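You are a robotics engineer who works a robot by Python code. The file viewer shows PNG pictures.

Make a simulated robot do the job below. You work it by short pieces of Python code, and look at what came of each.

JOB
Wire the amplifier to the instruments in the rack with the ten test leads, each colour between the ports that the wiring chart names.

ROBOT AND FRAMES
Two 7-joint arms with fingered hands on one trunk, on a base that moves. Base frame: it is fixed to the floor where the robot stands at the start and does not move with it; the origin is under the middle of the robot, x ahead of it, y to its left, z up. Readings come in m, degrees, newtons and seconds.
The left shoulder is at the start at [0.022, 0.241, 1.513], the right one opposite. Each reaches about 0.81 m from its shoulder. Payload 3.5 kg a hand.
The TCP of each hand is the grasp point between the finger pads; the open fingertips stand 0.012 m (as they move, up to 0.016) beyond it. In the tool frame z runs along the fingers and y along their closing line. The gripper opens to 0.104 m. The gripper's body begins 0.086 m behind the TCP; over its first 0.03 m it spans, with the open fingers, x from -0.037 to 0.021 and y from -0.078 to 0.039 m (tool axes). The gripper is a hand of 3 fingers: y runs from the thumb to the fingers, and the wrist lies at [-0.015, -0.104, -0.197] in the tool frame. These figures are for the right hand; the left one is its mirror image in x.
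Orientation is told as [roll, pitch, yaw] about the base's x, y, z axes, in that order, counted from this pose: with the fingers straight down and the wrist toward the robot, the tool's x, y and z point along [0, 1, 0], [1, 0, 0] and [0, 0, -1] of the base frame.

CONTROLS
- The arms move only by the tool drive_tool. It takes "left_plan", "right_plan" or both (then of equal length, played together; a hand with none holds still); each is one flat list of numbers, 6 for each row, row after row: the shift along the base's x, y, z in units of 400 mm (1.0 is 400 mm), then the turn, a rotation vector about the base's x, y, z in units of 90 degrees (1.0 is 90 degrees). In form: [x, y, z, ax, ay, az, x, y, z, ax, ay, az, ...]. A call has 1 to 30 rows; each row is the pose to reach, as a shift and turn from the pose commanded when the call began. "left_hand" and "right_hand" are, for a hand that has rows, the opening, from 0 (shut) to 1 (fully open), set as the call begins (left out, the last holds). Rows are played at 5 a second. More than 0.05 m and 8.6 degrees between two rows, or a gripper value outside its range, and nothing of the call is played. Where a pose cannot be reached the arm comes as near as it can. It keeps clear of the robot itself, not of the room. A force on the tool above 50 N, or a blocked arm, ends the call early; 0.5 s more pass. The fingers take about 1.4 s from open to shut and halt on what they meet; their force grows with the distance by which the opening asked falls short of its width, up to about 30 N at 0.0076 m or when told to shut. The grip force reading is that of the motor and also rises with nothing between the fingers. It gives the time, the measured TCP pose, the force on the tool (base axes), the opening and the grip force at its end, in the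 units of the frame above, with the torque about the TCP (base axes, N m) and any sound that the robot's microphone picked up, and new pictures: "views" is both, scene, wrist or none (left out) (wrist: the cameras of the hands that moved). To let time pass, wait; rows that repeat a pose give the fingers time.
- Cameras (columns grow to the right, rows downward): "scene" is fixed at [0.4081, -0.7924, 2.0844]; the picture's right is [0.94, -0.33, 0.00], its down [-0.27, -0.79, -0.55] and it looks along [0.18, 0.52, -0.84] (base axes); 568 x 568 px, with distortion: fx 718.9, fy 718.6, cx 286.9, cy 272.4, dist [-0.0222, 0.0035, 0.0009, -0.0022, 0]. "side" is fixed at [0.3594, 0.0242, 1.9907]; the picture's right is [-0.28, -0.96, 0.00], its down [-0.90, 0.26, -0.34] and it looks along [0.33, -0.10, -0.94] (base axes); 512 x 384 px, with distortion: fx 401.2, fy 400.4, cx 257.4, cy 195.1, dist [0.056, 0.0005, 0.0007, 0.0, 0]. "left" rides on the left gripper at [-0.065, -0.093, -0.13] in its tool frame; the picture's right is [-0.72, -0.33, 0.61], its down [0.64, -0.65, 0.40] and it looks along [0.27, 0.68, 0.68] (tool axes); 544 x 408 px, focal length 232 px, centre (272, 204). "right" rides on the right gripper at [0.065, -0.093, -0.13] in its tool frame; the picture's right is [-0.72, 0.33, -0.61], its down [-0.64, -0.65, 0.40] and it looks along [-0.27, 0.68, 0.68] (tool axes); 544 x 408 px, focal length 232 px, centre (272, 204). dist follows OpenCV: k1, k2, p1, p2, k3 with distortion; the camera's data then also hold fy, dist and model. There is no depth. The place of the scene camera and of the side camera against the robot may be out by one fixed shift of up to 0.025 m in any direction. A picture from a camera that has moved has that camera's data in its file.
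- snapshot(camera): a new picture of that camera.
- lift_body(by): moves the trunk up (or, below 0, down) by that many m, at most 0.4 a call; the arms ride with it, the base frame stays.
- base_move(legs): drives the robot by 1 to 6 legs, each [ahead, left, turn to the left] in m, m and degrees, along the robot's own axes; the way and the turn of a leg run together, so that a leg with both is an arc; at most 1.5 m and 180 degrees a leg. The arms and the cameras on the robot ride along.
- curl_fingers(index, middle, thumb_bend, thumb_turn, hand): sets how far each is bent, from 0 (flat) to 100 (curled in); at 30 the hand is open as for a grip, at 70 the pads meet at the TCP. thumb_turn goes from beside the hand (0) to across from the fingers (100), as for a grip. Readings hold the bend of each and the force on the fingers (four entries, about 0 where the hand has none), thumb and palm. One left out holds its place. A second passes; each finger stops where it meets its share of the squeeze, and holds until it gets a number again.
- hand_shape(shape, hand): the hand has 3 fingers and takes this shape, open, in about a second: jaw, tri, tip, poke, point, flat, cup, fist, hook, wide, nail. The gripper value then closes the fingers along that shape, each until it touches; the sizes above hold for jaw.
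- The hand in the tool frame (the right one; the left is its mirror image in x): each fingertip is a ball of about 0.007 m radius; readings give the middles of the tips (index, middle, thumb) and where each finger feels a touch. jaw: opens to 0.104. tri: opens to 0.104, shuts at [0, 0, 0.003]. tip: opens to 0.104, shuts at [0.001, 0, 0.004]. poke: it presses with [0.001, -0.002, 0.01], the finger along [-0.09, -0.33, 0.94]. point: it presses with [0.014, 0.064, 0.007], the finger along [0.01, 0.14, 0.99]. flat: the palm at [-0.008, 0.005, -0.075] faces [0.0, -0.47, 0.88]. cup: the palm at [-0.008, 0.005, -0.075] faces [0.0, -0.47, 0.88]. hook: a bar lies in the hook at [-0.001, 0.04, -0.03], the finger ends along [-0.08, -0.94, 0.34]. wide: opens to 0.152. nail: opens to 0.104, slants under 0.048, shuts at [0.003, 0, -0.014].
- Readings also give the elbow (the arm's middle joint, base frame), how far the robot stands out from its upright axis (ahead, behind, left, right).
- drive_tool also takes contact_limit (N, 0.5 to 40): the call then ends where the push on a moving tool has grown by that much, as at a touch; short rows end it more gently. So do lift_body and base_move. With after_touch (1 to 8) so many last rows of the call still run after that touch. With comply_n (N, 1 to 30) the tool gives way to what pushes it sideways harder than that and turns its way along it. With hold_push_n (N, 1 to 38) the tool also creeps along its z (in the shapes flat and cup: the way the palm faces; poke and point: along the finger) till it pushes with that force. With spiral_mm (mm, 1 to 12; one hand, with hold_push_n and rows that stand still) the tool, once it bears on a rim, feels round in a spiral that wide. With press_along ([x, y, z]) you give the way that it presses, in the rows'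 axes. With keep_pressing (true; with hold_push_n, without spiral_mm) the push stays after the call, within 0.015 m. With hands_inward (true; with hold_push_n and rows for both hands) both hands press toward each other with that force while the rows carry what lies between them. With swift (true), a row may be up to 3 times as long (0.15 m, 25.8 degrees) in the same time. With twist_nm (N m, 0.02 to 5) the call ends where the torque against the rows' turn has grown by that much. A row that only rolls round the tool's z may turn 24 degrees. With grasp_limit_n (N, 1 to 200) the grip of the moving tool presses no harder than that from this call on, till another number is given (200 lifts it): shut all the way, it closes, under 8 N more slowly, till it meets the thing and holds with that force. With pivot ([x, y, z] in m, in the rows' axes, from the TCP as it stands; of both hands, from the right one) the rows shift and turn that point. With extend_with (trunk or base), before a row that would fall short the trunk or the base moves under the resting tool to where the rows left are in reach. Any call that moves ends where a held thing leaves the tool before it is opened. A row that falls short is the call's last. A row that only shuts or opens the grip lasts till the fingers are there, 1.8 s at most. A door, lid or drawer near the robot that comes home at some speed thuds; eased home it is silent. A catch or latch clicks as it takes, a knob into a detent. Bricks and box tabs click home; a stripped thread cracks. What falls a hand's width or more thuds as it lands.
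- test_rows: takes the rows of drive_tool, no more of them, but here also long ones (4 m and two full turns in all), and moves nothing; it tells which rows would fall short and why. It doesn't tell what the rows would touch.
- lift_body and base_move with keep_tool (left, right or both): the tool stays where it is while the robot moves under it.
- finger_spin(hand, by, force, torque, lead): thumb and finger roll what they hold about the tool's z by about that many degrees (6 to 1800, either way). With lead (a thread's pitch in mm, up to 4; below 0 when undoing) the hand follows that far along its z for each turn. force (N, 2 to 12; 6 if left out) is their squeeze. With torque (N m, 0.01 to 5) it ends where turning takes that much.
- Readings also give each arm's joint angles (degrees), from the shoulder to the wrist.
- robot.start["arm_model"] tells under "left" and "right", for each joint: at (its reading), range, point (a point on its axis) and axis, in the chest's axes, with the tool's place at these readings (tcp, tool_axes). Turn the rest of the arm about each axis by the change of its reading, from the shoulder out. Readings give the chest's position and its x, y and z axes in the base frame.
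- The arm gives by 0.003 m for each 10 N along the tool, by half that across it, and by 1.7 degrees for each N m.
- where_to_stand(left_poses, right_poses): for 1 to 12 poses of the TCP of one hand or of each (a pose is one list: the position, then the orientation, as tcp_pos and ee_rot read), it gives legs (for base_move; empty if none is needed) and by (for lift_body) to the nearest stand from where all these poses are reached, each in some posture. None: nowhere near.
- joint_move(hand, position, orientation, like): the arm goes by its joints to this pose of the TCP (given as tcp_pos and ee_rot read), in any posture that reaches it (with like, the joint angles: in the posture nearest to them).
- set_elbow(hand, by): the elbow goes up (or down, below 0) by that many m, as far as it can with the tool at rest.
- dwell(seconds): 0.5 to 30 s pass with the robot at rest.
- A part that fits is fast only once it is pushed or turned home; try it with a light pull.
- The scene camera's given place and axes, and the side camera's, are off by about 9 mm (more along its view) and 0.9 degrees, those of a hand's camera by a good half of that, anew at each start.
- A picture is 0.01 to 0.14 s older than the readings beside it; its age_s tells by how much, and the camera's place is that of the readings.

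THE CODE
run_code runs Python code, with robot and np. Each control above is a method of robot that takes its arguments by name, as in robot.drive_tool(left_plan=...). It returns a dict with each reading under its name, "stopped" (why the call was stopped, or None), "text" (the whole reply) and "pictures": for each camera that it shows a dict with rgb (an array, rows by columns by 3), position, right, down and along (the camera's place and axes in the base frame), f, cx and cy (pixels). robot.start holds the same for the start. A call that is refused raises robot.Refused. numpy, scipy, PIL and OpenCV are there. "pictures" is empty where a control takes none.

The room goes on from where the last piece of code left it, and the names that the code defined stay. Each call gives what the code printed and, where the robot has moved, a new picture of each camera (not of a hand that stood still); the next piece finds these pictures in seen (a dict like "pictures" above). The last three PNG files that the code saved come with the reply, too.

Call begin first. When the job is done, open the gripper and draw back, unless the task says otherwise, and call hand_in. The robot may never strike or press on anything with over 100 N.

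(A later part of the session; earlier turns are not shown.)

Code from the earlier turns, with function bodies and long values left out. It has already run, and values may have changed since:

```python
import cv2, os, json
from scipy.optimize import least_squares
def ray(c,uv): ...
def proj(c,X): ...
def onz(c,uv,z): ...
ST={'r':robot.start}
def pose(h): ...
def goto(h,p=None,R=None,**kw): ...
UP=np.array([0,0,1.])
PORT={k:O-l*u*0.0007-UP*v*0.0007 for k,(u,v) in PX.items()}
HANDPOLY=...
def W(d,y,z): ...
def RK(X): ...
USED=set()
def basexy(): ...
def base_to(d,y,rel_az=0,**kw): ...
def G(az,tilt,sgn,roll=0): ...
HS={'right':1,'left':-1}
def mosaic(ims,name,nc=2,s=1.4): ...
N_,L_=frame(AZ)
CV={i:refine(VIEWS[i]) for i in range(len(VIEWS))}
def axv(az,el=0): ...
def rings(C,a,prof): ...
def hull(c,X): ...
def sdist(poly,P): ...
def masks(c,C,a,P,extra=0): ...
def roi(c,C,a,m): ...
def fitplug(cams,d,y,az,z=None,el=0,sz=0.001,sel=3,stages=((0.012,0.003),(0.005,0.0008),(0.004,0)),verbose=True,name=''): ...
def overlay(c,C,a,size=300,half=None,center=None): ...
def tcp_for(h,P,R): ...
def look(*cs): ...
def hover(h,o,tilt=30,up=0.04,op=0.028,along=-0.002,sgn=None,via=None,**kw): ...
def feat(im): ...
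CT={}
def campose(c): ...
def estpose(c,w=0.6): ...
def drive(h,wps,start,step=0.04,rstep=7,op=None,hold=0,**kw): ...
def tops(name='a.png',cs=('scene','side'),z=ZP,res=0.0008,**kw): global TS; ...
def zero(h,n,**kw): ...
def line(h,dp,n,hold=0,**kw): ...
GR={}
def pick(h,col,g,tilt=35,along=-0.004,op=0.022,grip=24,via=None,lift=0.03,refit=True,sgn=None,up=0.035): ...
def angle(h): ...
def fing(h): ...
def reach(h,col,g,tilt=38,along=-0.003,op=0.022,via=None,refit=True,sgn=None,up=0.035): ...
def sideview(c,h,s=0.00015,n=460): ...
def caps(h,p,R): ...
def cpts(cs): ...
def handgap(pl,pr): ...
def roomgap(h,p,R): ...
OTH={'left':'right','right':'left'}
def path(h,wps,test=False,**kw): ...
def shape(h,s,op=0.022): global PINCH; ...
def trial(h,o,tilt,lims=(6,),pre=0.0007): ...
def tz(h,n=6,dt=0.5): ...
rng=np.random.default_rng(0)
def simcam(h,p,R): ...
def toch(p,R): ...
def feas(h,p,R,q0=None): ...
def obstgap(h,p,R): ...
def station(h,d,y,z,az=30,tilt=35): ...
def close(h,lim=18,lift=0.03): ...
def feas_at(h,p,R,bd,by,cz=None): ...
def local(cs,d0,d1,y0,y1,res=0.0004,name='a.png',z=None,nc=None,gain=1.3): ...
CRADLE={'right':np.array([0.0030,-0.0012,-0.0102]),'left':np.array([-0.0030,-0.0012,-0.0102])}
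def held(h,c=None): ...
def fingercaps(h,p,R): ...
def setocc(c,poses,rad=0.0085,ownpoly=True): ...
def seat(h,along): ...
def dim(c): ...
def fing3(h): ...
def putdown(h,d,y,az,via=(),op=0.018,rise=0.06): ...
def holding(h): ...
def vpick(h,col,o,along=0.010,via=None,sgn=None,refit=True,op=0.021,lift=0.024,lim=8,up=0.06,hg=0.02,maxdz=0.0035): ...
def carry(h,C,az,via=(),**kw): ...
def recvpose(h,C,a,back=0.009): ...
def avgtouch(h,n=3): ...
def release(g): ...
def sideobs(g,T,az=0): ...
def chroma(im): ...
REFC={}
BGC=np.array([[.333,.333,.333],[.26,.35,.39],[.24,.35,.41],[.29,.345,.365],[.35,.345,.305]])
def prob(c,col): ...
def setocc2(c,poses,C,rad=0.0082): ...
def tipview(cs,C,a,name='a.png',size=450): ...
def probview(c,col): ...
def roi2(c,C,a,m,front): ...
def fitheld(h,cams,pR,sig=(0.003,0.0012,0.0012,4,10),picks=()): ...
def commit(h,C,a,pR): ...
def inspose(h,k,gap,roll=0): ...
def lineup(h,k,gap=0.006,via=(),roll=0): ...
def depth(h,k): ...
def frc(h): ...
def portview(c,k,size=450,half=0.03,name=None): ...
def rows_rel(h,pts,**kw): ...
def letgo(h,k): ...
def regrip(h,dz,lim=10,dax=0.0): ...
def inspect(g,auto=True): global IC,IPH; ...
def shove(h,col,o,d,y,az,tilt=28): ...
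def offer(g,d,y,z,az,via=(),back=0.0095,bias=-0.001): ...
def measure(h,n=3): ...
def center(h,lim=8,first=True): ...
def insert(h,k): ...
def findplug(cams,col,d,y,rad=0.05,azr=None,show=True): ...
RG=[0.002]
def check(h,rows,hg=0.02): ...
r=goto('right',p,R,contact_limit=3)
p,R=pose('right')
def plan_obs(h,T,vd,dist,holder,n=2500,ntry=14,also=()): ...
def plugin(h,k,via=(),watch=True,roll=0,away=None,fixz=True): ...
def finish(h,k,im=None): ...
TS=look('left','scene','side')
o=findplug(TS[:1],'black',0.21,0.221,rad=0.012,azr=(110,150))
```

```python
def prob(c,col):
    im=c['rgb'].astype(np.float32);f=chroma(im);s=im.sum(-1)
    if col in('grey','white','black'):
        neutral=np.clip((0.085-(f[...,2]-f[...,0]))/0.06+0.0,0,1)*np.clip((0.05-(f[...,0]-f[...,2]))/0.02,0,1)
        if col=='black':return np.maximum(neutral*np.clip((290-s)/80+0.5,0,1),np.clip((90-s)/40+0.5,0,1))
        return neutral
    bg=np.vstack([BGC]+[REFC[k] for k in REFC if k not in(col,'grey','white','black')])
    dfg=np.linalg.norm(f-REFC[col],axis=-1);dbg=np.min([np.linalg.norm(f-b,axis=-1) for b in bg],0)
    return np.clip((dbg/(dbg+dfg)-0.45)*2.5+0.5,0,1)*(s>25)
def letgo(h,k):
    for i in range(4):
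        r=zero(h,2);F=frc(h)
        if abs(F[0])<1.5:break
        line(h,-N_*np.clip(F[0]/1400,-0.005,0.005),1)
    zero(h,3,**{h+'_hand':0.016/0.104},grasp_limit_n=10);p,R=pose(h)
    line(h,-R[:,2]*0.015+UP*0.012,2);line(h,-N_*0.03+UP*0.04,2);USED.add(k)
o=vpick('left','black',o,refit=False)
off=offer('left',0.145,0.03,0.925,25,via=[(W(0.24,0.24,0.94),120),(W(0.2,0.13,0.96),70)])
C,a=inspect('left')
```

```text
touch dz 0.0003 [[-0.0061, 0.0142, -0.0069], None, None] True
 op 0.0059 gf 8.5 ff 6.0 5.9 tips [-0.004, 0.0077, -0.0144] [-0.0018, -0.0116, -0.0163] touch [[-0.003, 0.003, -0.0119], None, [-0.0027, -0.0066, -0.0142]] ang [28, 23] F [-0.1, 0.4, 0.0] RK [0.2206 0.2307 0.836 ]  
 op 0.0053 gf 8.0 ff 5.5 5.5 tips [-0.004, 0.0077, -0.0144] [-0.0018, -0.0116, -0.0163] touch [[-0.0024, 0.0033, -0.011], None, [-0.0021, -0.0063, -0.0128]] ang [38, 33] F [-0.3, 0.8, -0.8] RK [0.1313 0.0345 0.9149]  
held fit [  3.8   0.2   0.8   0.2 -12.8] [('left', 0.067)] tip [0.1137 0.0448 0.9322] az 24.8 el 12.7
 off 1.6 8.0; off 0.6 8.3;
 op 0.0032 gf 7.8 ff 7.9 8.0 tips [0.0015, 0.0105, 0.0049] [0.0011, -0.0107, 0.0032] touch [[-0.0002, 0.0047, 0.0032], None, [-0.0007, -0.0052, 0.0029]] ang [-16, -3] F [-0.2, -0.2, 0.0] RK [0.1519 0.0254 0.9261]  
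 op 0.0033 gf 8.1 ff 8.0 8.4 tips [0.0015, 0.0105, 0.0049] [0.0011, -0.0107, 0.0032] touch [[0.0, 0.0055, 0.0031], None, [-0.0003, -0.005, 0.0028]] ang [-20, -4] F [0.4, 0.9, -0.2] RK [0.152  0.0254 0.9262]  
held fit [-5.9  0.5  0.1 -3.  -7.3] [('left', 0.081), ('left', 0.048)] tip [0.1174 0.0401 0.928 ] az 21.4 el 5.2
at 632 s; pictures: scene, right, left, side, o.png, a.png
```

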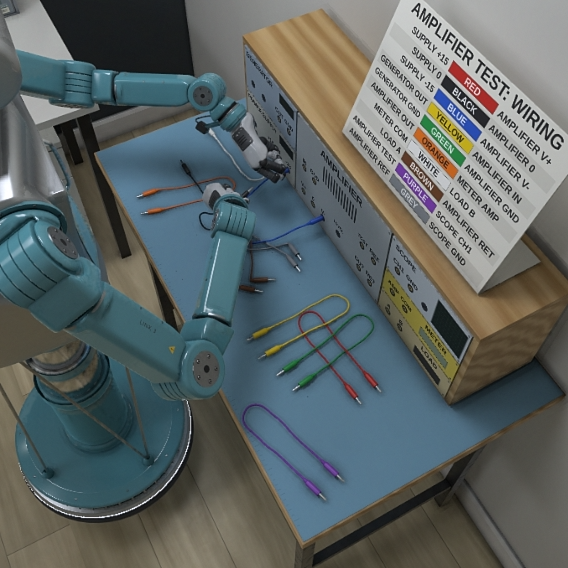

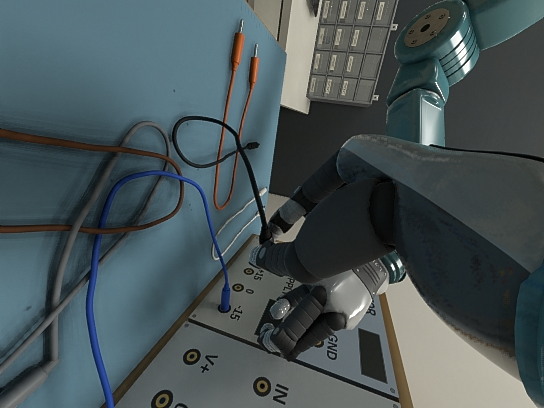

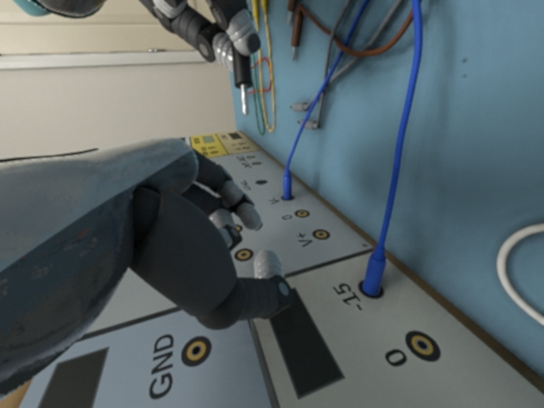

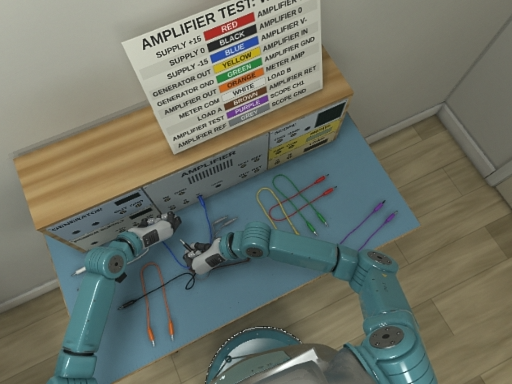

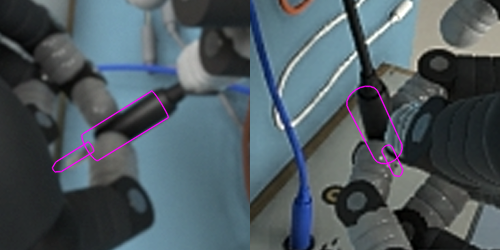

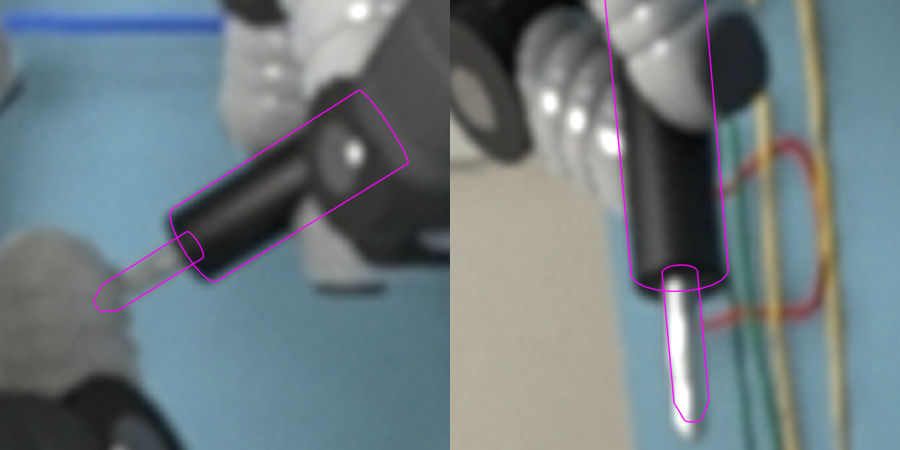

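```python
def crop2uv(c,C,a,px,size=450):
    half=0.03*232/np.linalg.norm(C-c['position']);s=size/(2*half);return proj(c,C+a*0.01)+(np.array(px,float)-size/2)/s
def repick(h,C,a,pk,usecams=True,sig=(0.003,0.0012,0.0012,4,8)):
    picks=[(IC[i],s,crop2uv(IC[i],C,a,(u-450*i,v))) for i,s,u,v in pk]
    C2,a2=fitheld(h,IC[:2] if usecams else [],IPH,picks=picks,sig=sig);commit(h,C2,a2,IPH);tipview(IC[:2],C2,a2,'a.png',300);return C2,a2
C,a=repick('right',C,a,[(1,0.031,689,437),(1,0.031,689,437),(1,0.015,677,285)])
plugin('right','A0',fixz=False)
```

```text
held fit [ 1.1  1.7 -0.1 -6.7  0.1] [('left', 0.084), ('left', 0.056)] tip [0.1155 0.0375 0.928 ] az 14.7 el 5.2
corr [ 0.0007 -0.0007 -0.0012]
 op 0.0035 gf 8.0 ff 7.3 7.8 tips [0.0013, 0.009, 0.0038] [-0.001, -0.0108, 0.0019] touch [[-0.0002, 0.0052, 0.003], None, [-0.0004, -0.0042, 0.0026]] ang [-12, 6] F [-0.2, -0.2, -0.1] RK [ 0.0433 -0.0169  0.8663]  
tip - port [ 0.006  -0.0008  0.001 ]
first touch [ 0.0009 -0.0002 -0.0013] [ 1.2 -0.3  0.1] 
Traceback (most recent call last):
  File "code81", line 8, in <module>
    plugin('right','A0',fixz=False)
    ~~~~~~^^^^^^^^^^^^^^^^^^^^^^^^^
  File "code79", line 37, in plugin
    finish(h,k,im)
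    ~~~~~~^^^^^^^^
  File "code79", line 39, in finish
    insert(h,k);letgo(h,k)
    ~~~~~~^^^^^
  File "code74", line 40, in insert
    line(h,-N_*0.005,1);raise RuntimeError('pin met the face')
                        ^^^^^^^^^^^^^^^^^^^^^^^^^^^^^^^^^^^^^^
RuntimeError: pin met the face
at 640 s; pictures: scene, right, left, side, a.png, b.png
```

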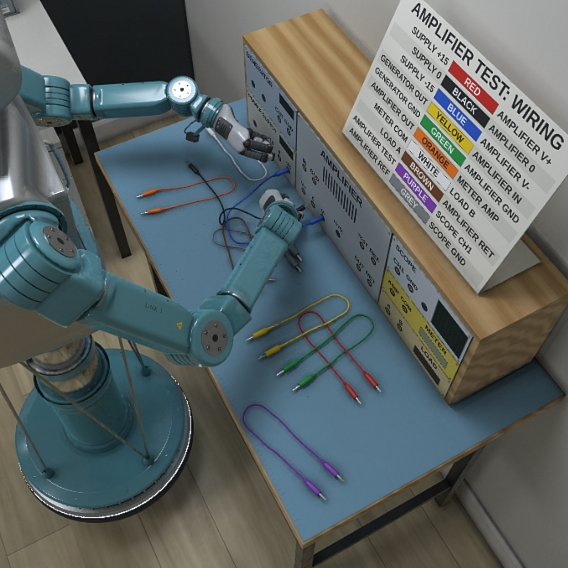

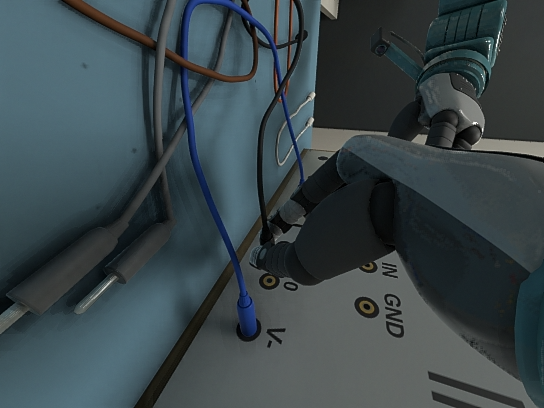

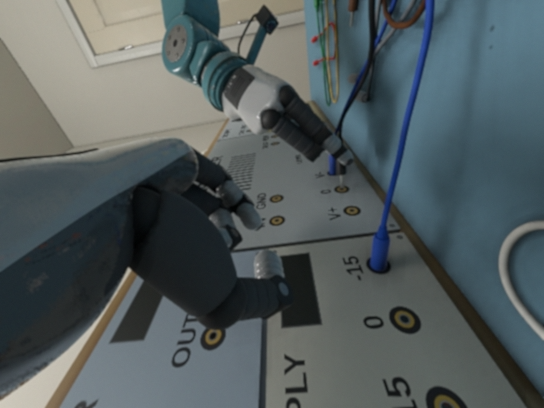

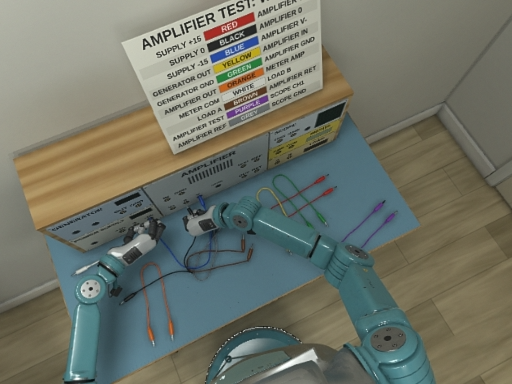

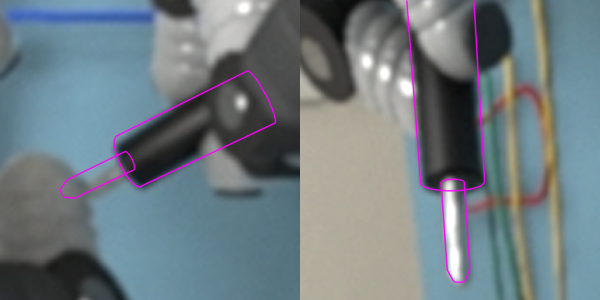

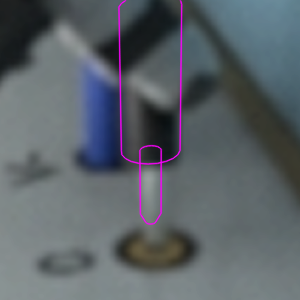

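```python
def fitaxis(h,cams,pR,pts,tip=None,sig=(0.002,0.001,0.001,5,8)):
    p,R=pR;g=GR[h];a0=R@g['a'];C0=p+R@g['C'];e1=R[:,1]-a0*(a0@R[:,1]);e1/=np.linalg.norm(e1);e2=np.cross(a0,e1);s0=g['s']
    def mk(x):
        a=a0+e1*np.radians(x[3])+e2*np.radians(x[4]);a/=np.linalg.norm(a)
        return C0+a0*s0+(e1*x[1]+e2*x[2])/1000+a*(x[0]/1000-s0),a
    def f(x):
        C,a=mk(x);res=[]
        for c,uv in pts:
            o_,d_=ray(c,uv);nn=np.cross(d_,a);res.append((C-o_)@nn/np.linalg.norm(nn)/0.0003)
        if tip:
            c,uv,s=tip;res+=list((proj(c,C+a*s)-uv)/(0.001*232/np.linalg.norm(C-c['position'])))
        return np.r_[res,x/(np.array(sig)*[1000,1000,1000,1,1])]
    x=least_squares(f,np.zeros(5)).x;C,a=mk(x);print('axis fit',np.round(x,1),'tip',RK(C+a*0.031),'az %.1f el %.1f'%(np.degrees(np.arctan2(a@L_,a@N_)),np.degrees(np.arcsin(a[2]))));return C,a
def repick(h,C,a,pk,size=450,tip=None):
    pts=[(IC[u//size],crop2uv(IC[u//size],C,a,(u%size,v),size)) for u,v in pk]
    tp=tip and (IC[tip[0]//size],crop2uv(IC[tip[0]//size],C,a,(tip[0]%size,tip[1]),size),tip[2])
    C2,a2=fitaxis(h,IC,IPH,pts,tp);commit(h,C2,a2,IPH);tipview(IC[:2],C2,a2,'a.png',450);return C2,a2
C,a=repick('right',C,a,[(84,195),(115,177),(130,167),(190,131),(458,275),(452,195),(449,150)],size=300)
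```

```text
axis fit [-0.  -0.5  0.3  5.6  0.5] tip [0.1166 0.0407 0.9288] az 20.4 el 5.8
at 640 s; pictures: a.png
```

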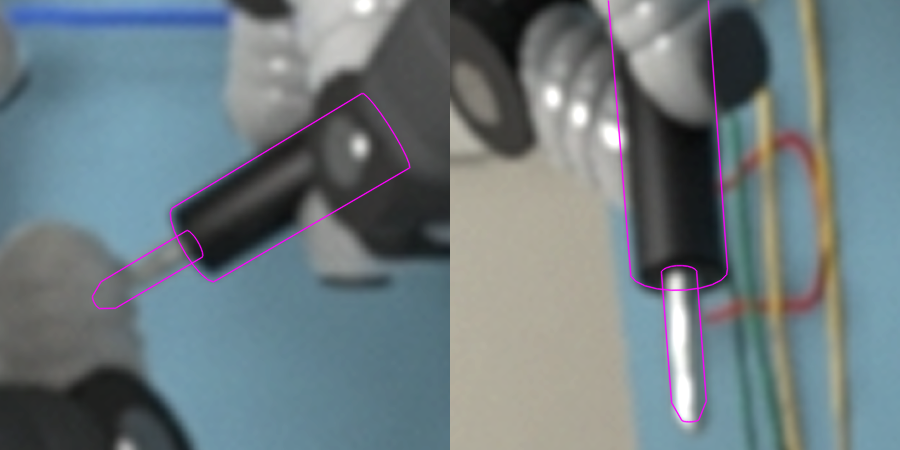

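```python
def retry(h,k):
    pi,Ri=inspose(h,k,0.006);c=look(h)[0];drive(h,[(pi,Ri)],estpose(c,0.75))
    c=look(h)[0];ph=estpose(c,0.75);print('corr',np.round(RK(pi)-RK(ph[0]),4));drive(h,[(pi,Ri)],ph);fing(h)
    c,cg=look(h,OTH[h]);C,a=held(h,c);im=overlay(cg,C,a,300,half=0.03*232/np.linalg.norm(C-cg['position']),center=C+a*0.015);mosaic([im],'b.png',1,1)
    finish(h,k,im)
retry('right','A0')
```

```text
corr [ 0.0011 -0.0013  0.0007]
 op 0.0034 gf 8.2 ff 7.9 7.9 tips [0.0013, 0.009, 0.0038] [0.0, -0.0116, 0.0032] touch [[0.0, 0.0049, 0.0029], None, [-0.0009, -0.0053, 0.003]] ang [-12, -2] F [0.0, -0.3, 0.2] RK [ 0.0436 -0.0171  0.8663]  
first touch [-0.0052 -0.0008  0.0009] [0.1 0.2 0.2] 
 push [-0.0085 -0.0007 -0.0019] [ 5.   0.4 -0.2] [-18, -15]  
 push [-0.0108  0.0003 -0.0015] [6.6 2.  0.2] [-14, -1]  
 push [-0.0164  0.     -0.0025] [11.6  0.7 -0.3] [-13, -15]  
 push [-0.0192 -0.0006 -0.0015] [8.1 0.6 0.2] [-59, 2]  
 push [-0.0195 -0.0005 -0.0021] [7.5 0.8 0.3] [-29, -3] snap
at 665 s; pictures: scene, right, side, b.png
```

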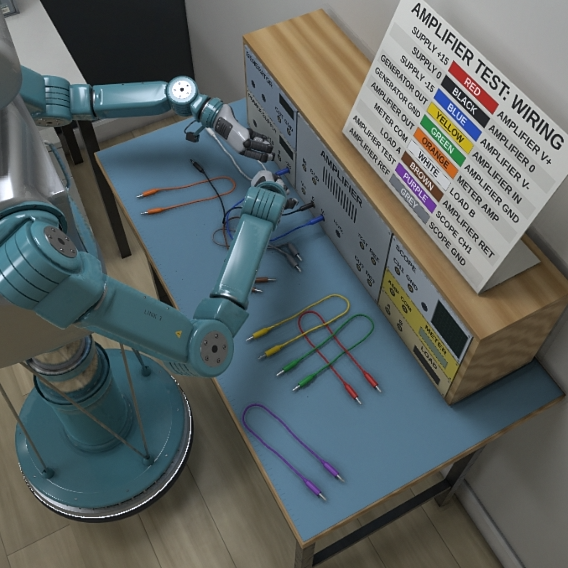

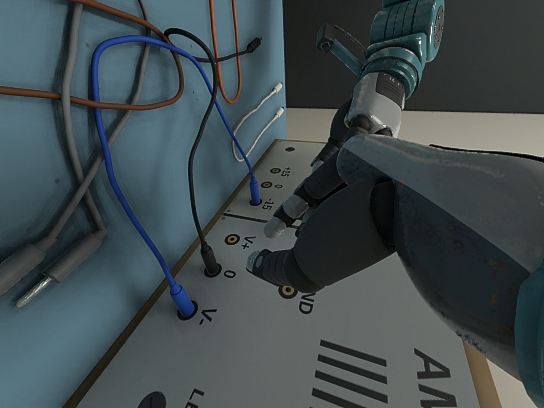

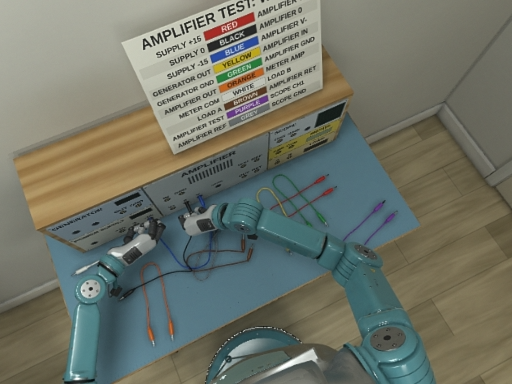

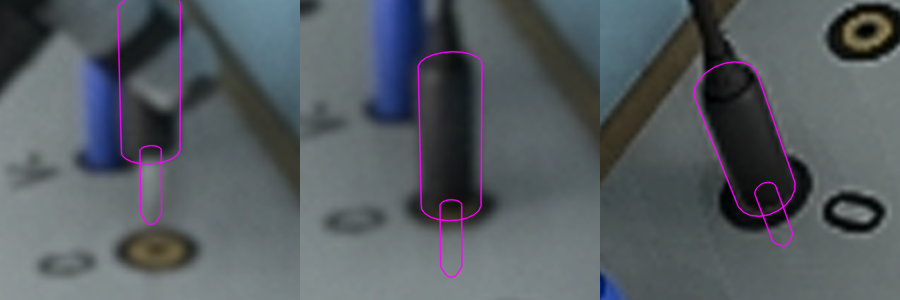

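```python
import inspect as _i
PUSHG=[17]
def insert(h,k):
    r=line(h,N_*0.022,11,contact_limit=3.0);dp=depth(h,k);print('first touch',dp,frc(h),r.get('heard',''))
    if dp[0]>-0.0025:
        line(h,-N_*0.005,1);raise RuntimeError('pin met the face')
    push(h,k,'snap' in str(r.get('heard','')))
def push(h,k,snap_=False):
    side=-HS[h]*L_
    zero(h,2,**{h+'_hand':0},grasp_limit_n=PUSHG[0])
    for i in range(8):
        if snap_:break
        F=frc(h);b=(N_+side*0.12)*(0.007 if i==0 else 0.005 if F[0]<8 else 0.002)+(L_*F[1]+UP*F[2])*0.0005*(i>0);w=0.0007 if F[0]<5 else 0.0013
        n=6;pts=[b*min(1,(j+1)/4)+w*(np.cos(j*1.26)*L_+np.sin(j*1.26)*UP) for j in range(n)]+[b,b,b]
        r=rows_rel(h,pts);F=frc(h);snap_='snap' in str(r.get('heard',''));print(' push',depth(h,k),F,angle(h),r.get('heard',''),r['stopped'] or '')
        if not holding(h):raise RuntimeError('lost while pushing')
        if F[0]>16:break
    if not snap_:raise RuntimeError('no snap')
    if frc(h)[0]<4:line(h,(N_+side*0.12)*0.003,1,hold=2);print(' seat',depth(h,k),frc(h))
goto('right',W(0.17,-0.06,1.0),G(20,50,1))
p,R=pose('left');path('left',[(p-N_*0.06,R),(W(0.12,0.26,0.92),G(80,0,-1))])
TS=look('left','scene','side');o=findplug(TS[:1],'black',0.165,0.235,rad=0.03)
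local(TS[::2],0.02,0.33,0.32,-0.02,0.0006)
```

```text
black 0.76 d 0.1634 y 0.2340 z 0.8251 az 101.8 el 2.8 [('left', 0.71)]
at 670 s; pictures: scene, right, left, side, f.png, a.png
```

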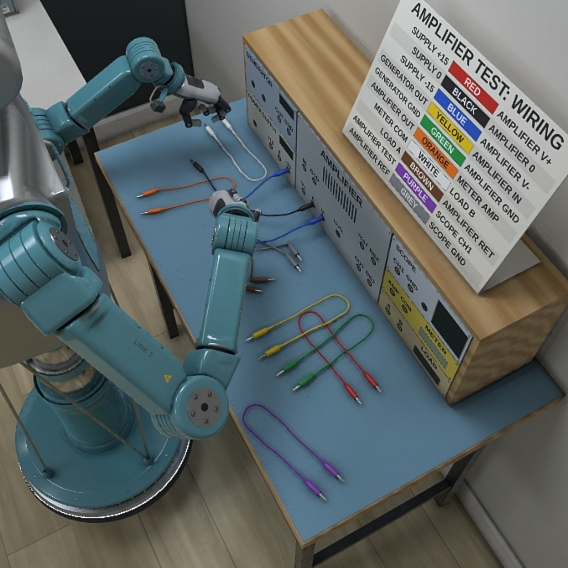

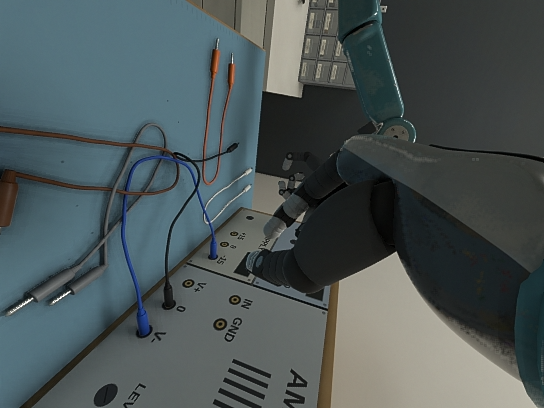

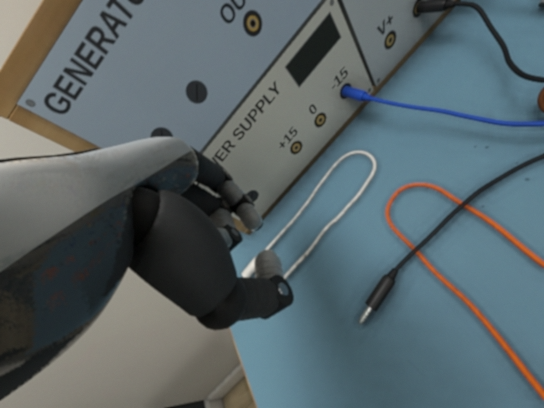

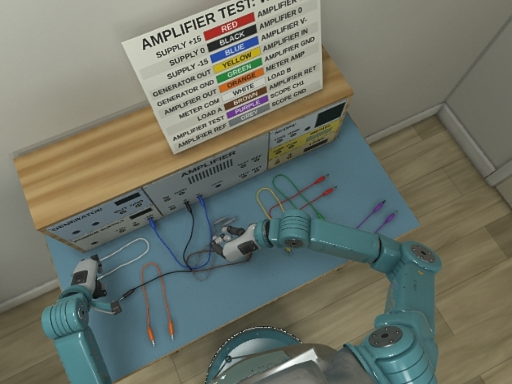

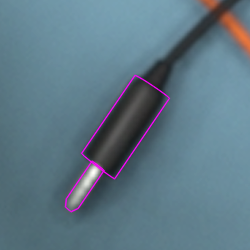

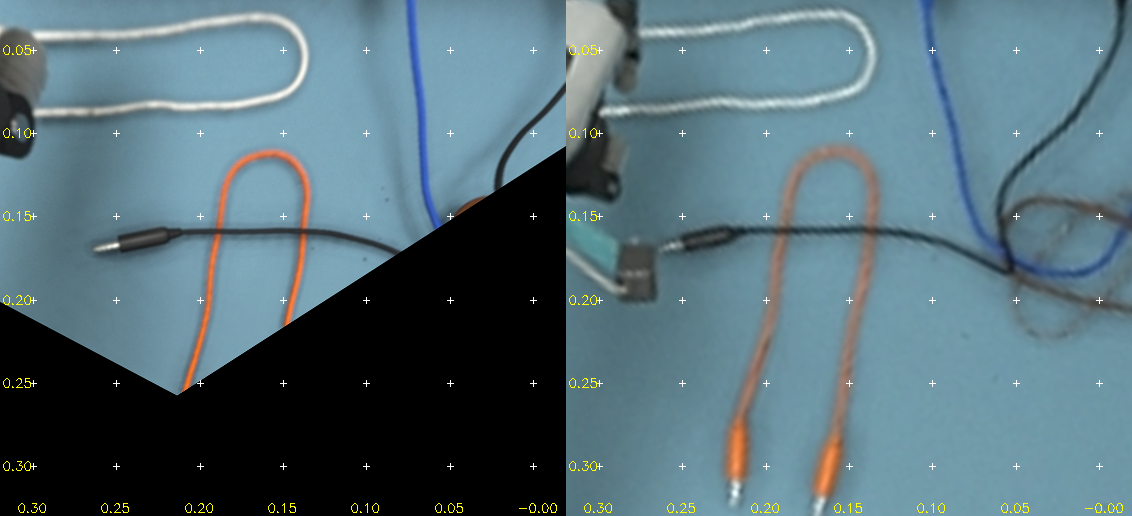

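```python
print(feas('right',W(0.02,0.14,0.865),G(0,50,1)))
o=vpick('left','black',o,refit=False)
off=offer('left',0.14,0.14,0.90,30)
C,a=inspect('left')
```

```text
(np.float64(15.557184441449307), array([ 45.4123,  -7.4428, -58.47  ,  50.5891,  23.7148, -22.8267, -54.7815]))
touch dz 0.0018 [[-0.0065, 0.0125, -0.0062], None, None] True
 op 0.0047 gf 7.5 ff 6.2 6.4 tips [-0.0043, 0.0088, -0.0143] [-0.0032, -0.0115, -0.0143] touch [[-0.0033, 0.0035, -0.0101], None, [-0.0034, -0.007, -0.0121]] ang [38, 26] F [-0.4, -0.2, 1.1] RK [0.1643 0.2468 0.8351]  
 op 0.0046 gf 8.4 ff 6.2 6.2 tips [-0.0043, 0.0088, -0.0143] [-0.0032, -0.0115, -0.0143] touch [[-0.0025, 0.0029, -0.0112], None, [-0.0036, -0.0064, -0.0133]] ang [28, 11] F [0.4, -0.3, 0.2] RK [0.129  0.1455 0.8908]  
held fit [ 4.   0.2  0.8 -0.6 -9.8] [('left', 0.066)] tip [0.1115 0.1588 0.9062] az 30.7 el 9.5
 off 0.8 7.3; off -0.7 8.1;
 op 0.0043 gf 8.0 ff 7.6 7.5 tips [0.001, 0.0089, 0.0039] [0.0003, -0.0111, 0.0028] touch [[0.0, 0.0049, 0.0038], None, [0.0004, -0.0059, 0.0049]] ang [-1, 22] F [0.4, -0.2, -0.2] RK [0.149  0.1365 0.901 ]  
 op 0.0049 gf 7.9 ff 7.7 7.9 tips [0.001, 0.0089, 0.0039] [0.0011, -0.0104, 0.002] touch [[0.0003, 0.0045, 0.0034], None, [0.0019, -0.0063, 0.0042]] ang [-6, 28] F [-0.5, -0.8, -0.3] RK [0.1491 0.1365 0.9011]  
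held fit [-5.5  1.6  1.   0.7  1. ] [('left', 0.085), ('left', 0.024)] tip [0.1172 0.1563 0.9057] az 31.4 el 10.8
at 697 s; pictures: scene, right, left, side, o.png, a.png
```

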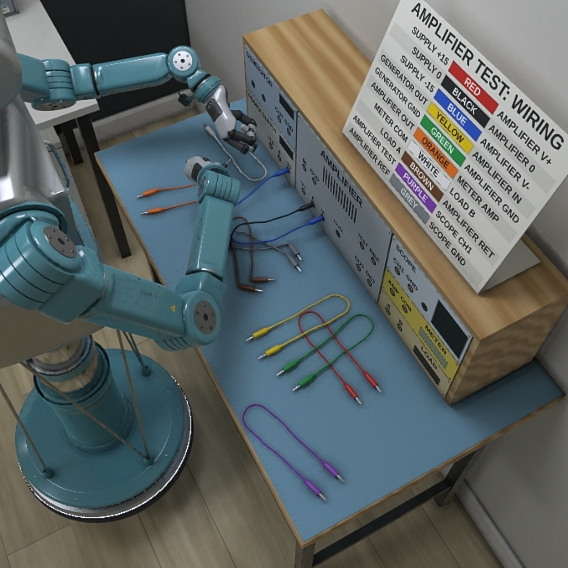

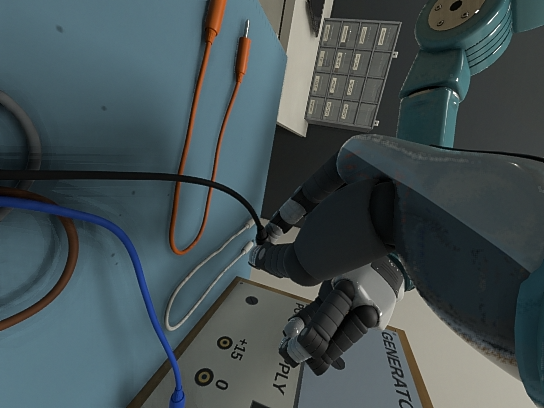

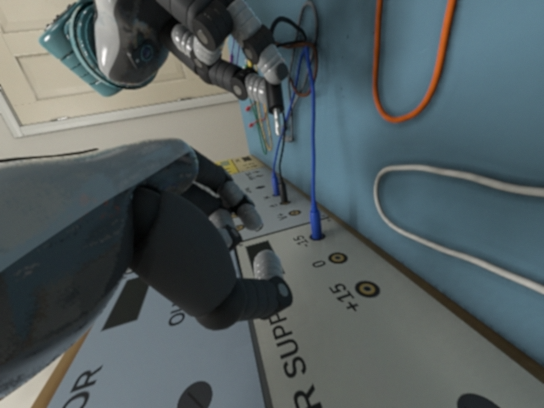

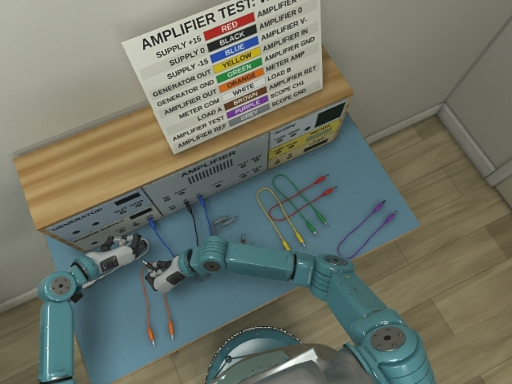

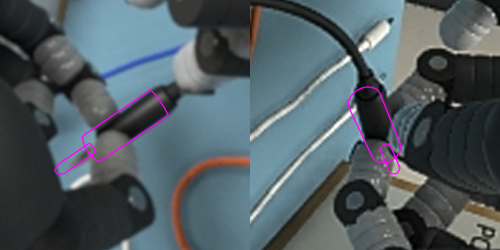

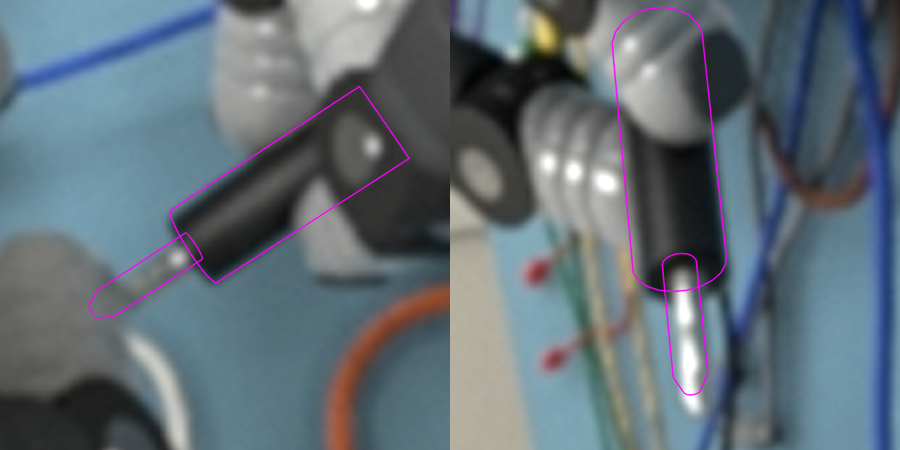

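```python
plugin('right','S0',fixz=False)
```

```text
corr [-0.0006 -0.0007 -0.0003]
 op 0.0049 gf 7.5 ff 7.8 7.8 tips [0.001, 0.0089, 0.0039] [-0.0005, -0.0105, 0.0035] touch [[-0.0008, 0.0052, 0.0039], None, [0.0014, -0.0064, 0.0039]] ang [0, 6] F [-0.5, -0.3, -0.4] RK [0.0433 0.1384 0.867 ]  
tip - port [ 0.0064 -0.0002  0.0006]
first touch [-0.0046  0.0003 -0.0005] [-0.4 -0.3 -0.6] 
 push [-0.0094 -0.0012  0.0005] [ 5.   0.7 -0.4] [-2, 8]  
 push [-0.0129  0.0003  0.0007] [8.7 0.2 0.1] [1, -4]  
 push [-0.0149 -0.0002 -0.0004] [7.6 0.8 0. ] [0, -8]  
 push [-0.0172  0.0015  0.0003] [14.2  1.   0.5] [-14, 16] snap
at 717 s; pictures: scene, right, left, side, b.png
```

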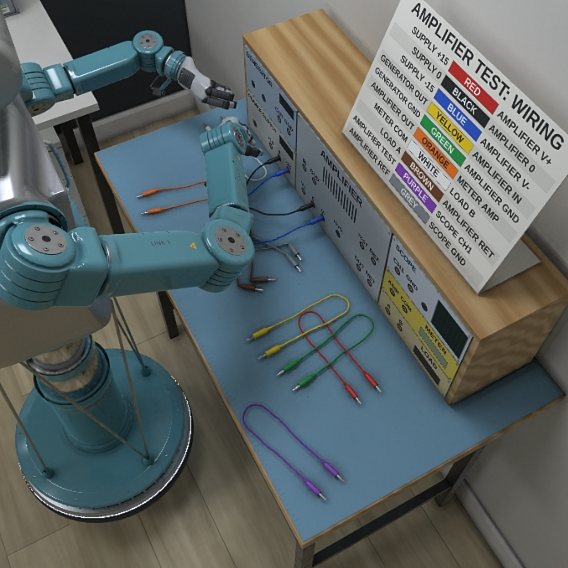

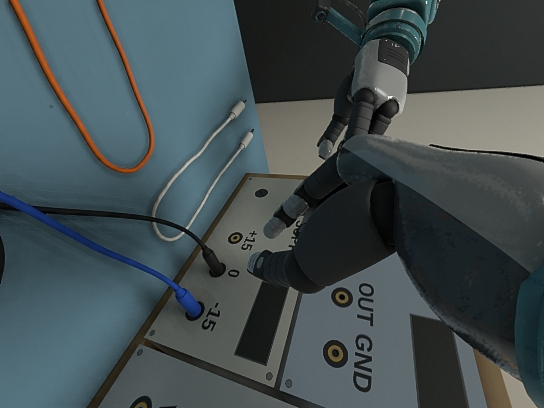

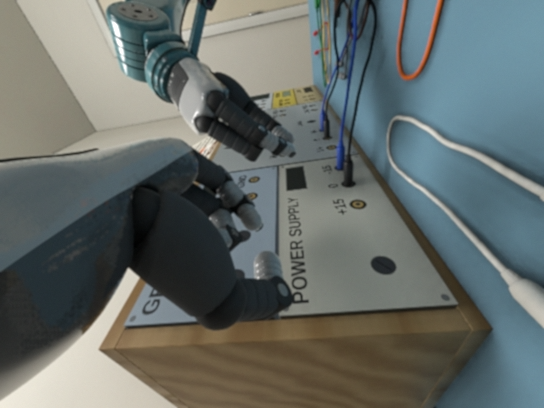

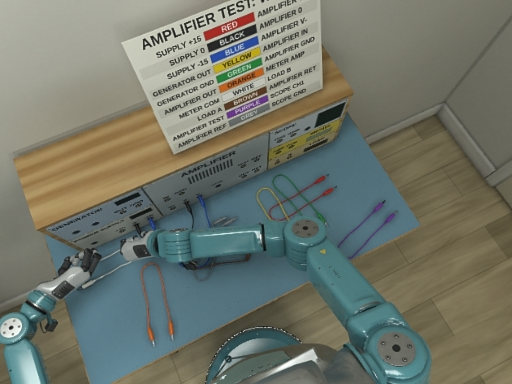

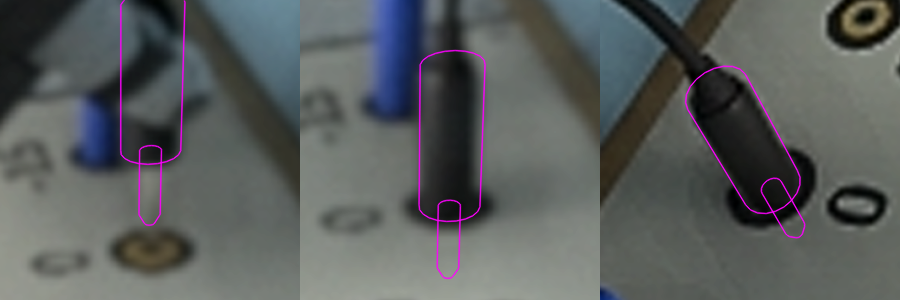

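```python
print('room corner',RK(onz(CV[3],(444,112),0)),RK(onz(CV[3],(495,182),0)),'left desk corner',RK(onz(CV[2],(98,108),0.75)))
def home(z=1.02,d=0.21):
    by=RK(basexy()[0])[1]
    for h in('left','right'):
        p,R=pose(h);q=RK(p)
        if q[0]<0.1 or q[2]<0.96:goto(h,W(max(q[0],0.11),q[1],max(q[2],0.97)),R,hg=0.005)
    for h in sorted(('left','right'),key=lambda h:HS[h]*(RK(pose(h)[0])[1]-by),reverse=True):
        goto(h,W(d,by-HS[h]*0.17,z),G(HS[h]*5,25,HS[h]),hg=0.005)
home();base_to(0.62,-0.27);print(ST['r']['stands out'])
shape('right','nail');shape('left','nail')
goto('right',W(0.10,-0.33,0.92),G(-10,0,1));TS=look('right','scene','side');local(TS[:1],0.0,0.28,-0.16,-0.48,0.0004)
```

```text
room corner [-0.191  -1.5012  0.    ] [ 0.2735 -1.4907  0.    ] left desk corner [0.2849 0.6117 0.75  ]
base [ 0.6193 -0.2688  0.    ] -0.20982452317452172 None
[0.412, 0.24, 0.541, 0.575]
at 731 s; pictures: scene, right, left, side, a.png
```

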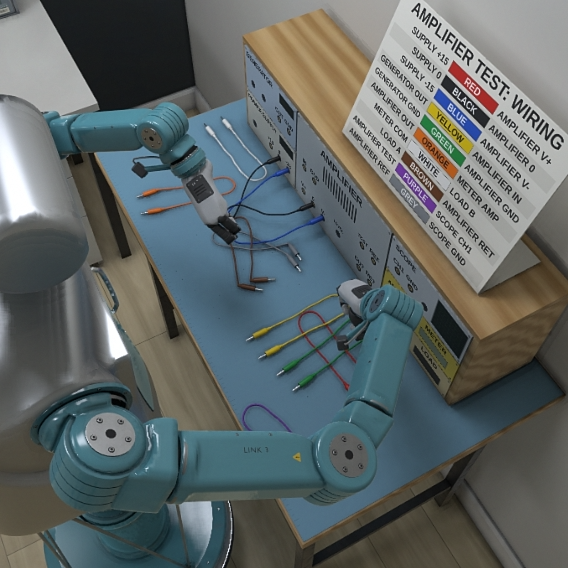

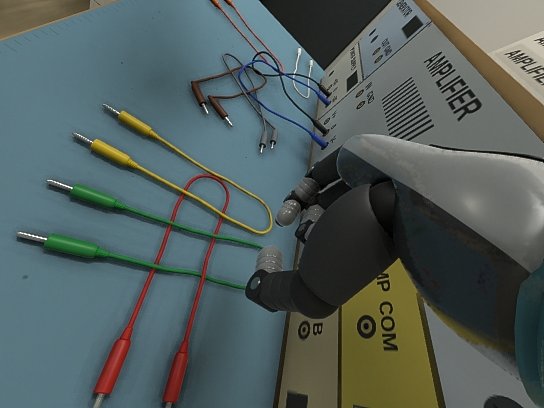

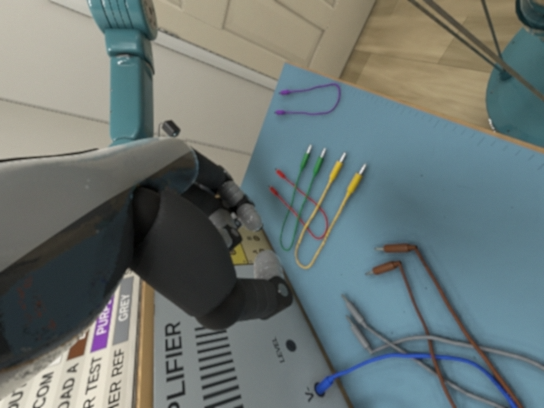

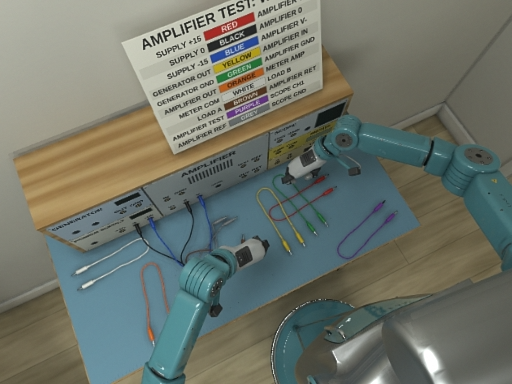

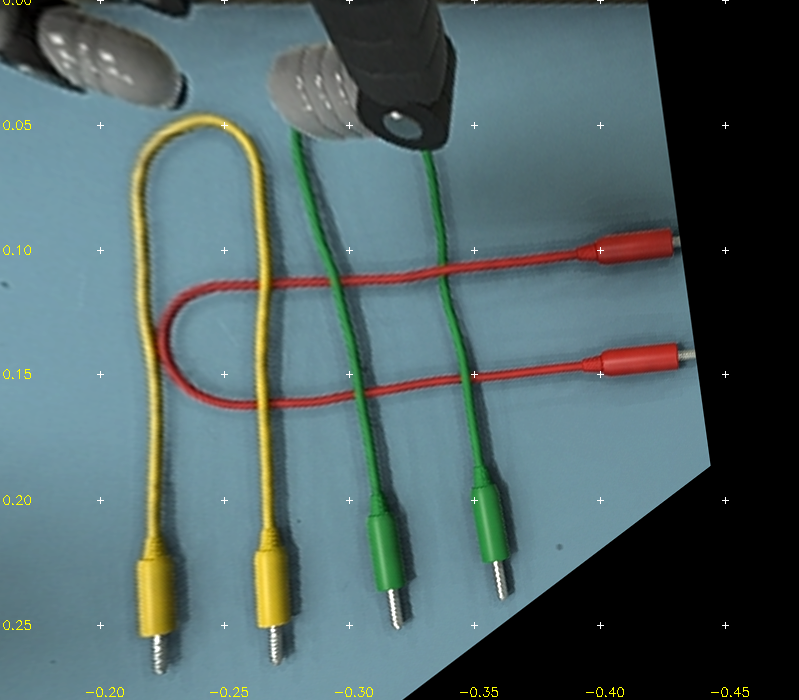

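```python
o=findplug(TS[:1],'green',0.208,-0.356,rad=0.01,azr=(170,210),show=False)
o=vpick('right','green',o,along=-0.005,sgn=-1,refit=False,op=0.019)
carry('right',W(0.075,-0.53,0.90),150,via=[(W(0.2,-0.44,0.855),180),(W(0.15,-0.51,0.87),165)],step=0.015)
TS=look('right','scene','side');local(TS[2:],0.0,0.34,-0.16,-0.62,0.0006)
```

```text
green 0.93 d 0.2083 y -0.3559 z 0.8264 az -171.0 el -2.5 [('right', 0.86)]
touch dz 0.0028 [[-0.0016, 0.0367, -0.018], None, None] True
 op 0.0042 gf 7.9 ff 6.6 6.5 tips [0.004, 0.0086, -0.0127] [0.0024, -0.0124, -0.0163] touch [[0.0012, 0.0035, -0.0098], None, [0.0016, -0.0066, -0.012]] ang [30, 37] F [0.4, 0.0, 0.4] RK [ 0.2001 -0.3545  0.8398]  
 op 0.0042 gf 8.1 ff 6.6 6.4 tips [0.004, 0.0086, -0.0127] [0.0024, -0.0124, -0.0163] touch [[0.0012, 0.0026, -0.0098], None, [0.0023, -0.0067, -0.0113]] ang [26, 41] F [0.1, 0.0, -0.8] RK [ 0.0669 -0.534   0.889 ]
at 745 s; pictures: scene, right, side, a.png
```

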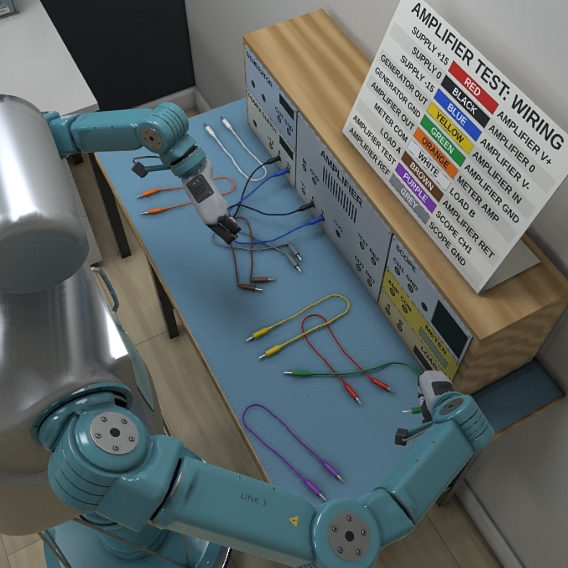

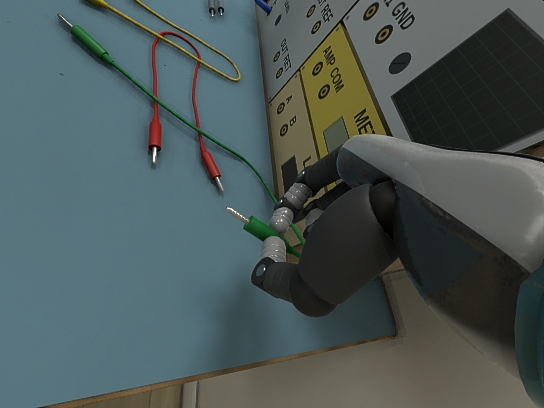

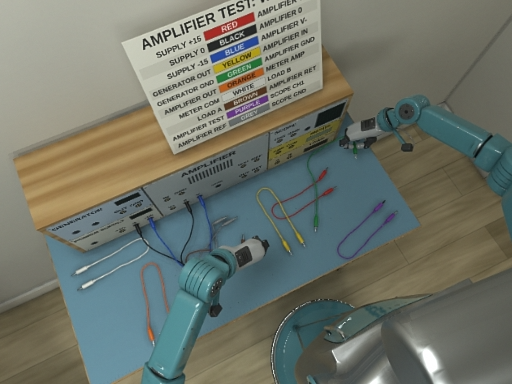

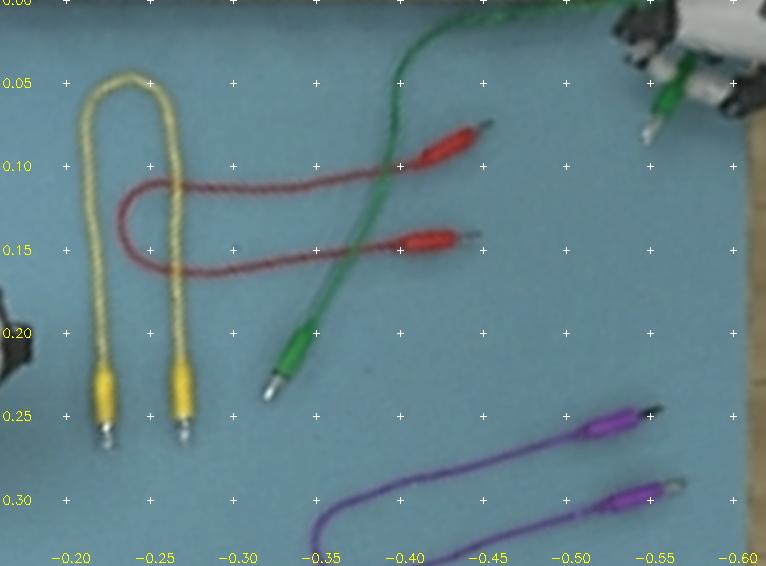

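```python
import inspect as _insp
tops()
```

```text
at 748 s; pictures: a.png
```

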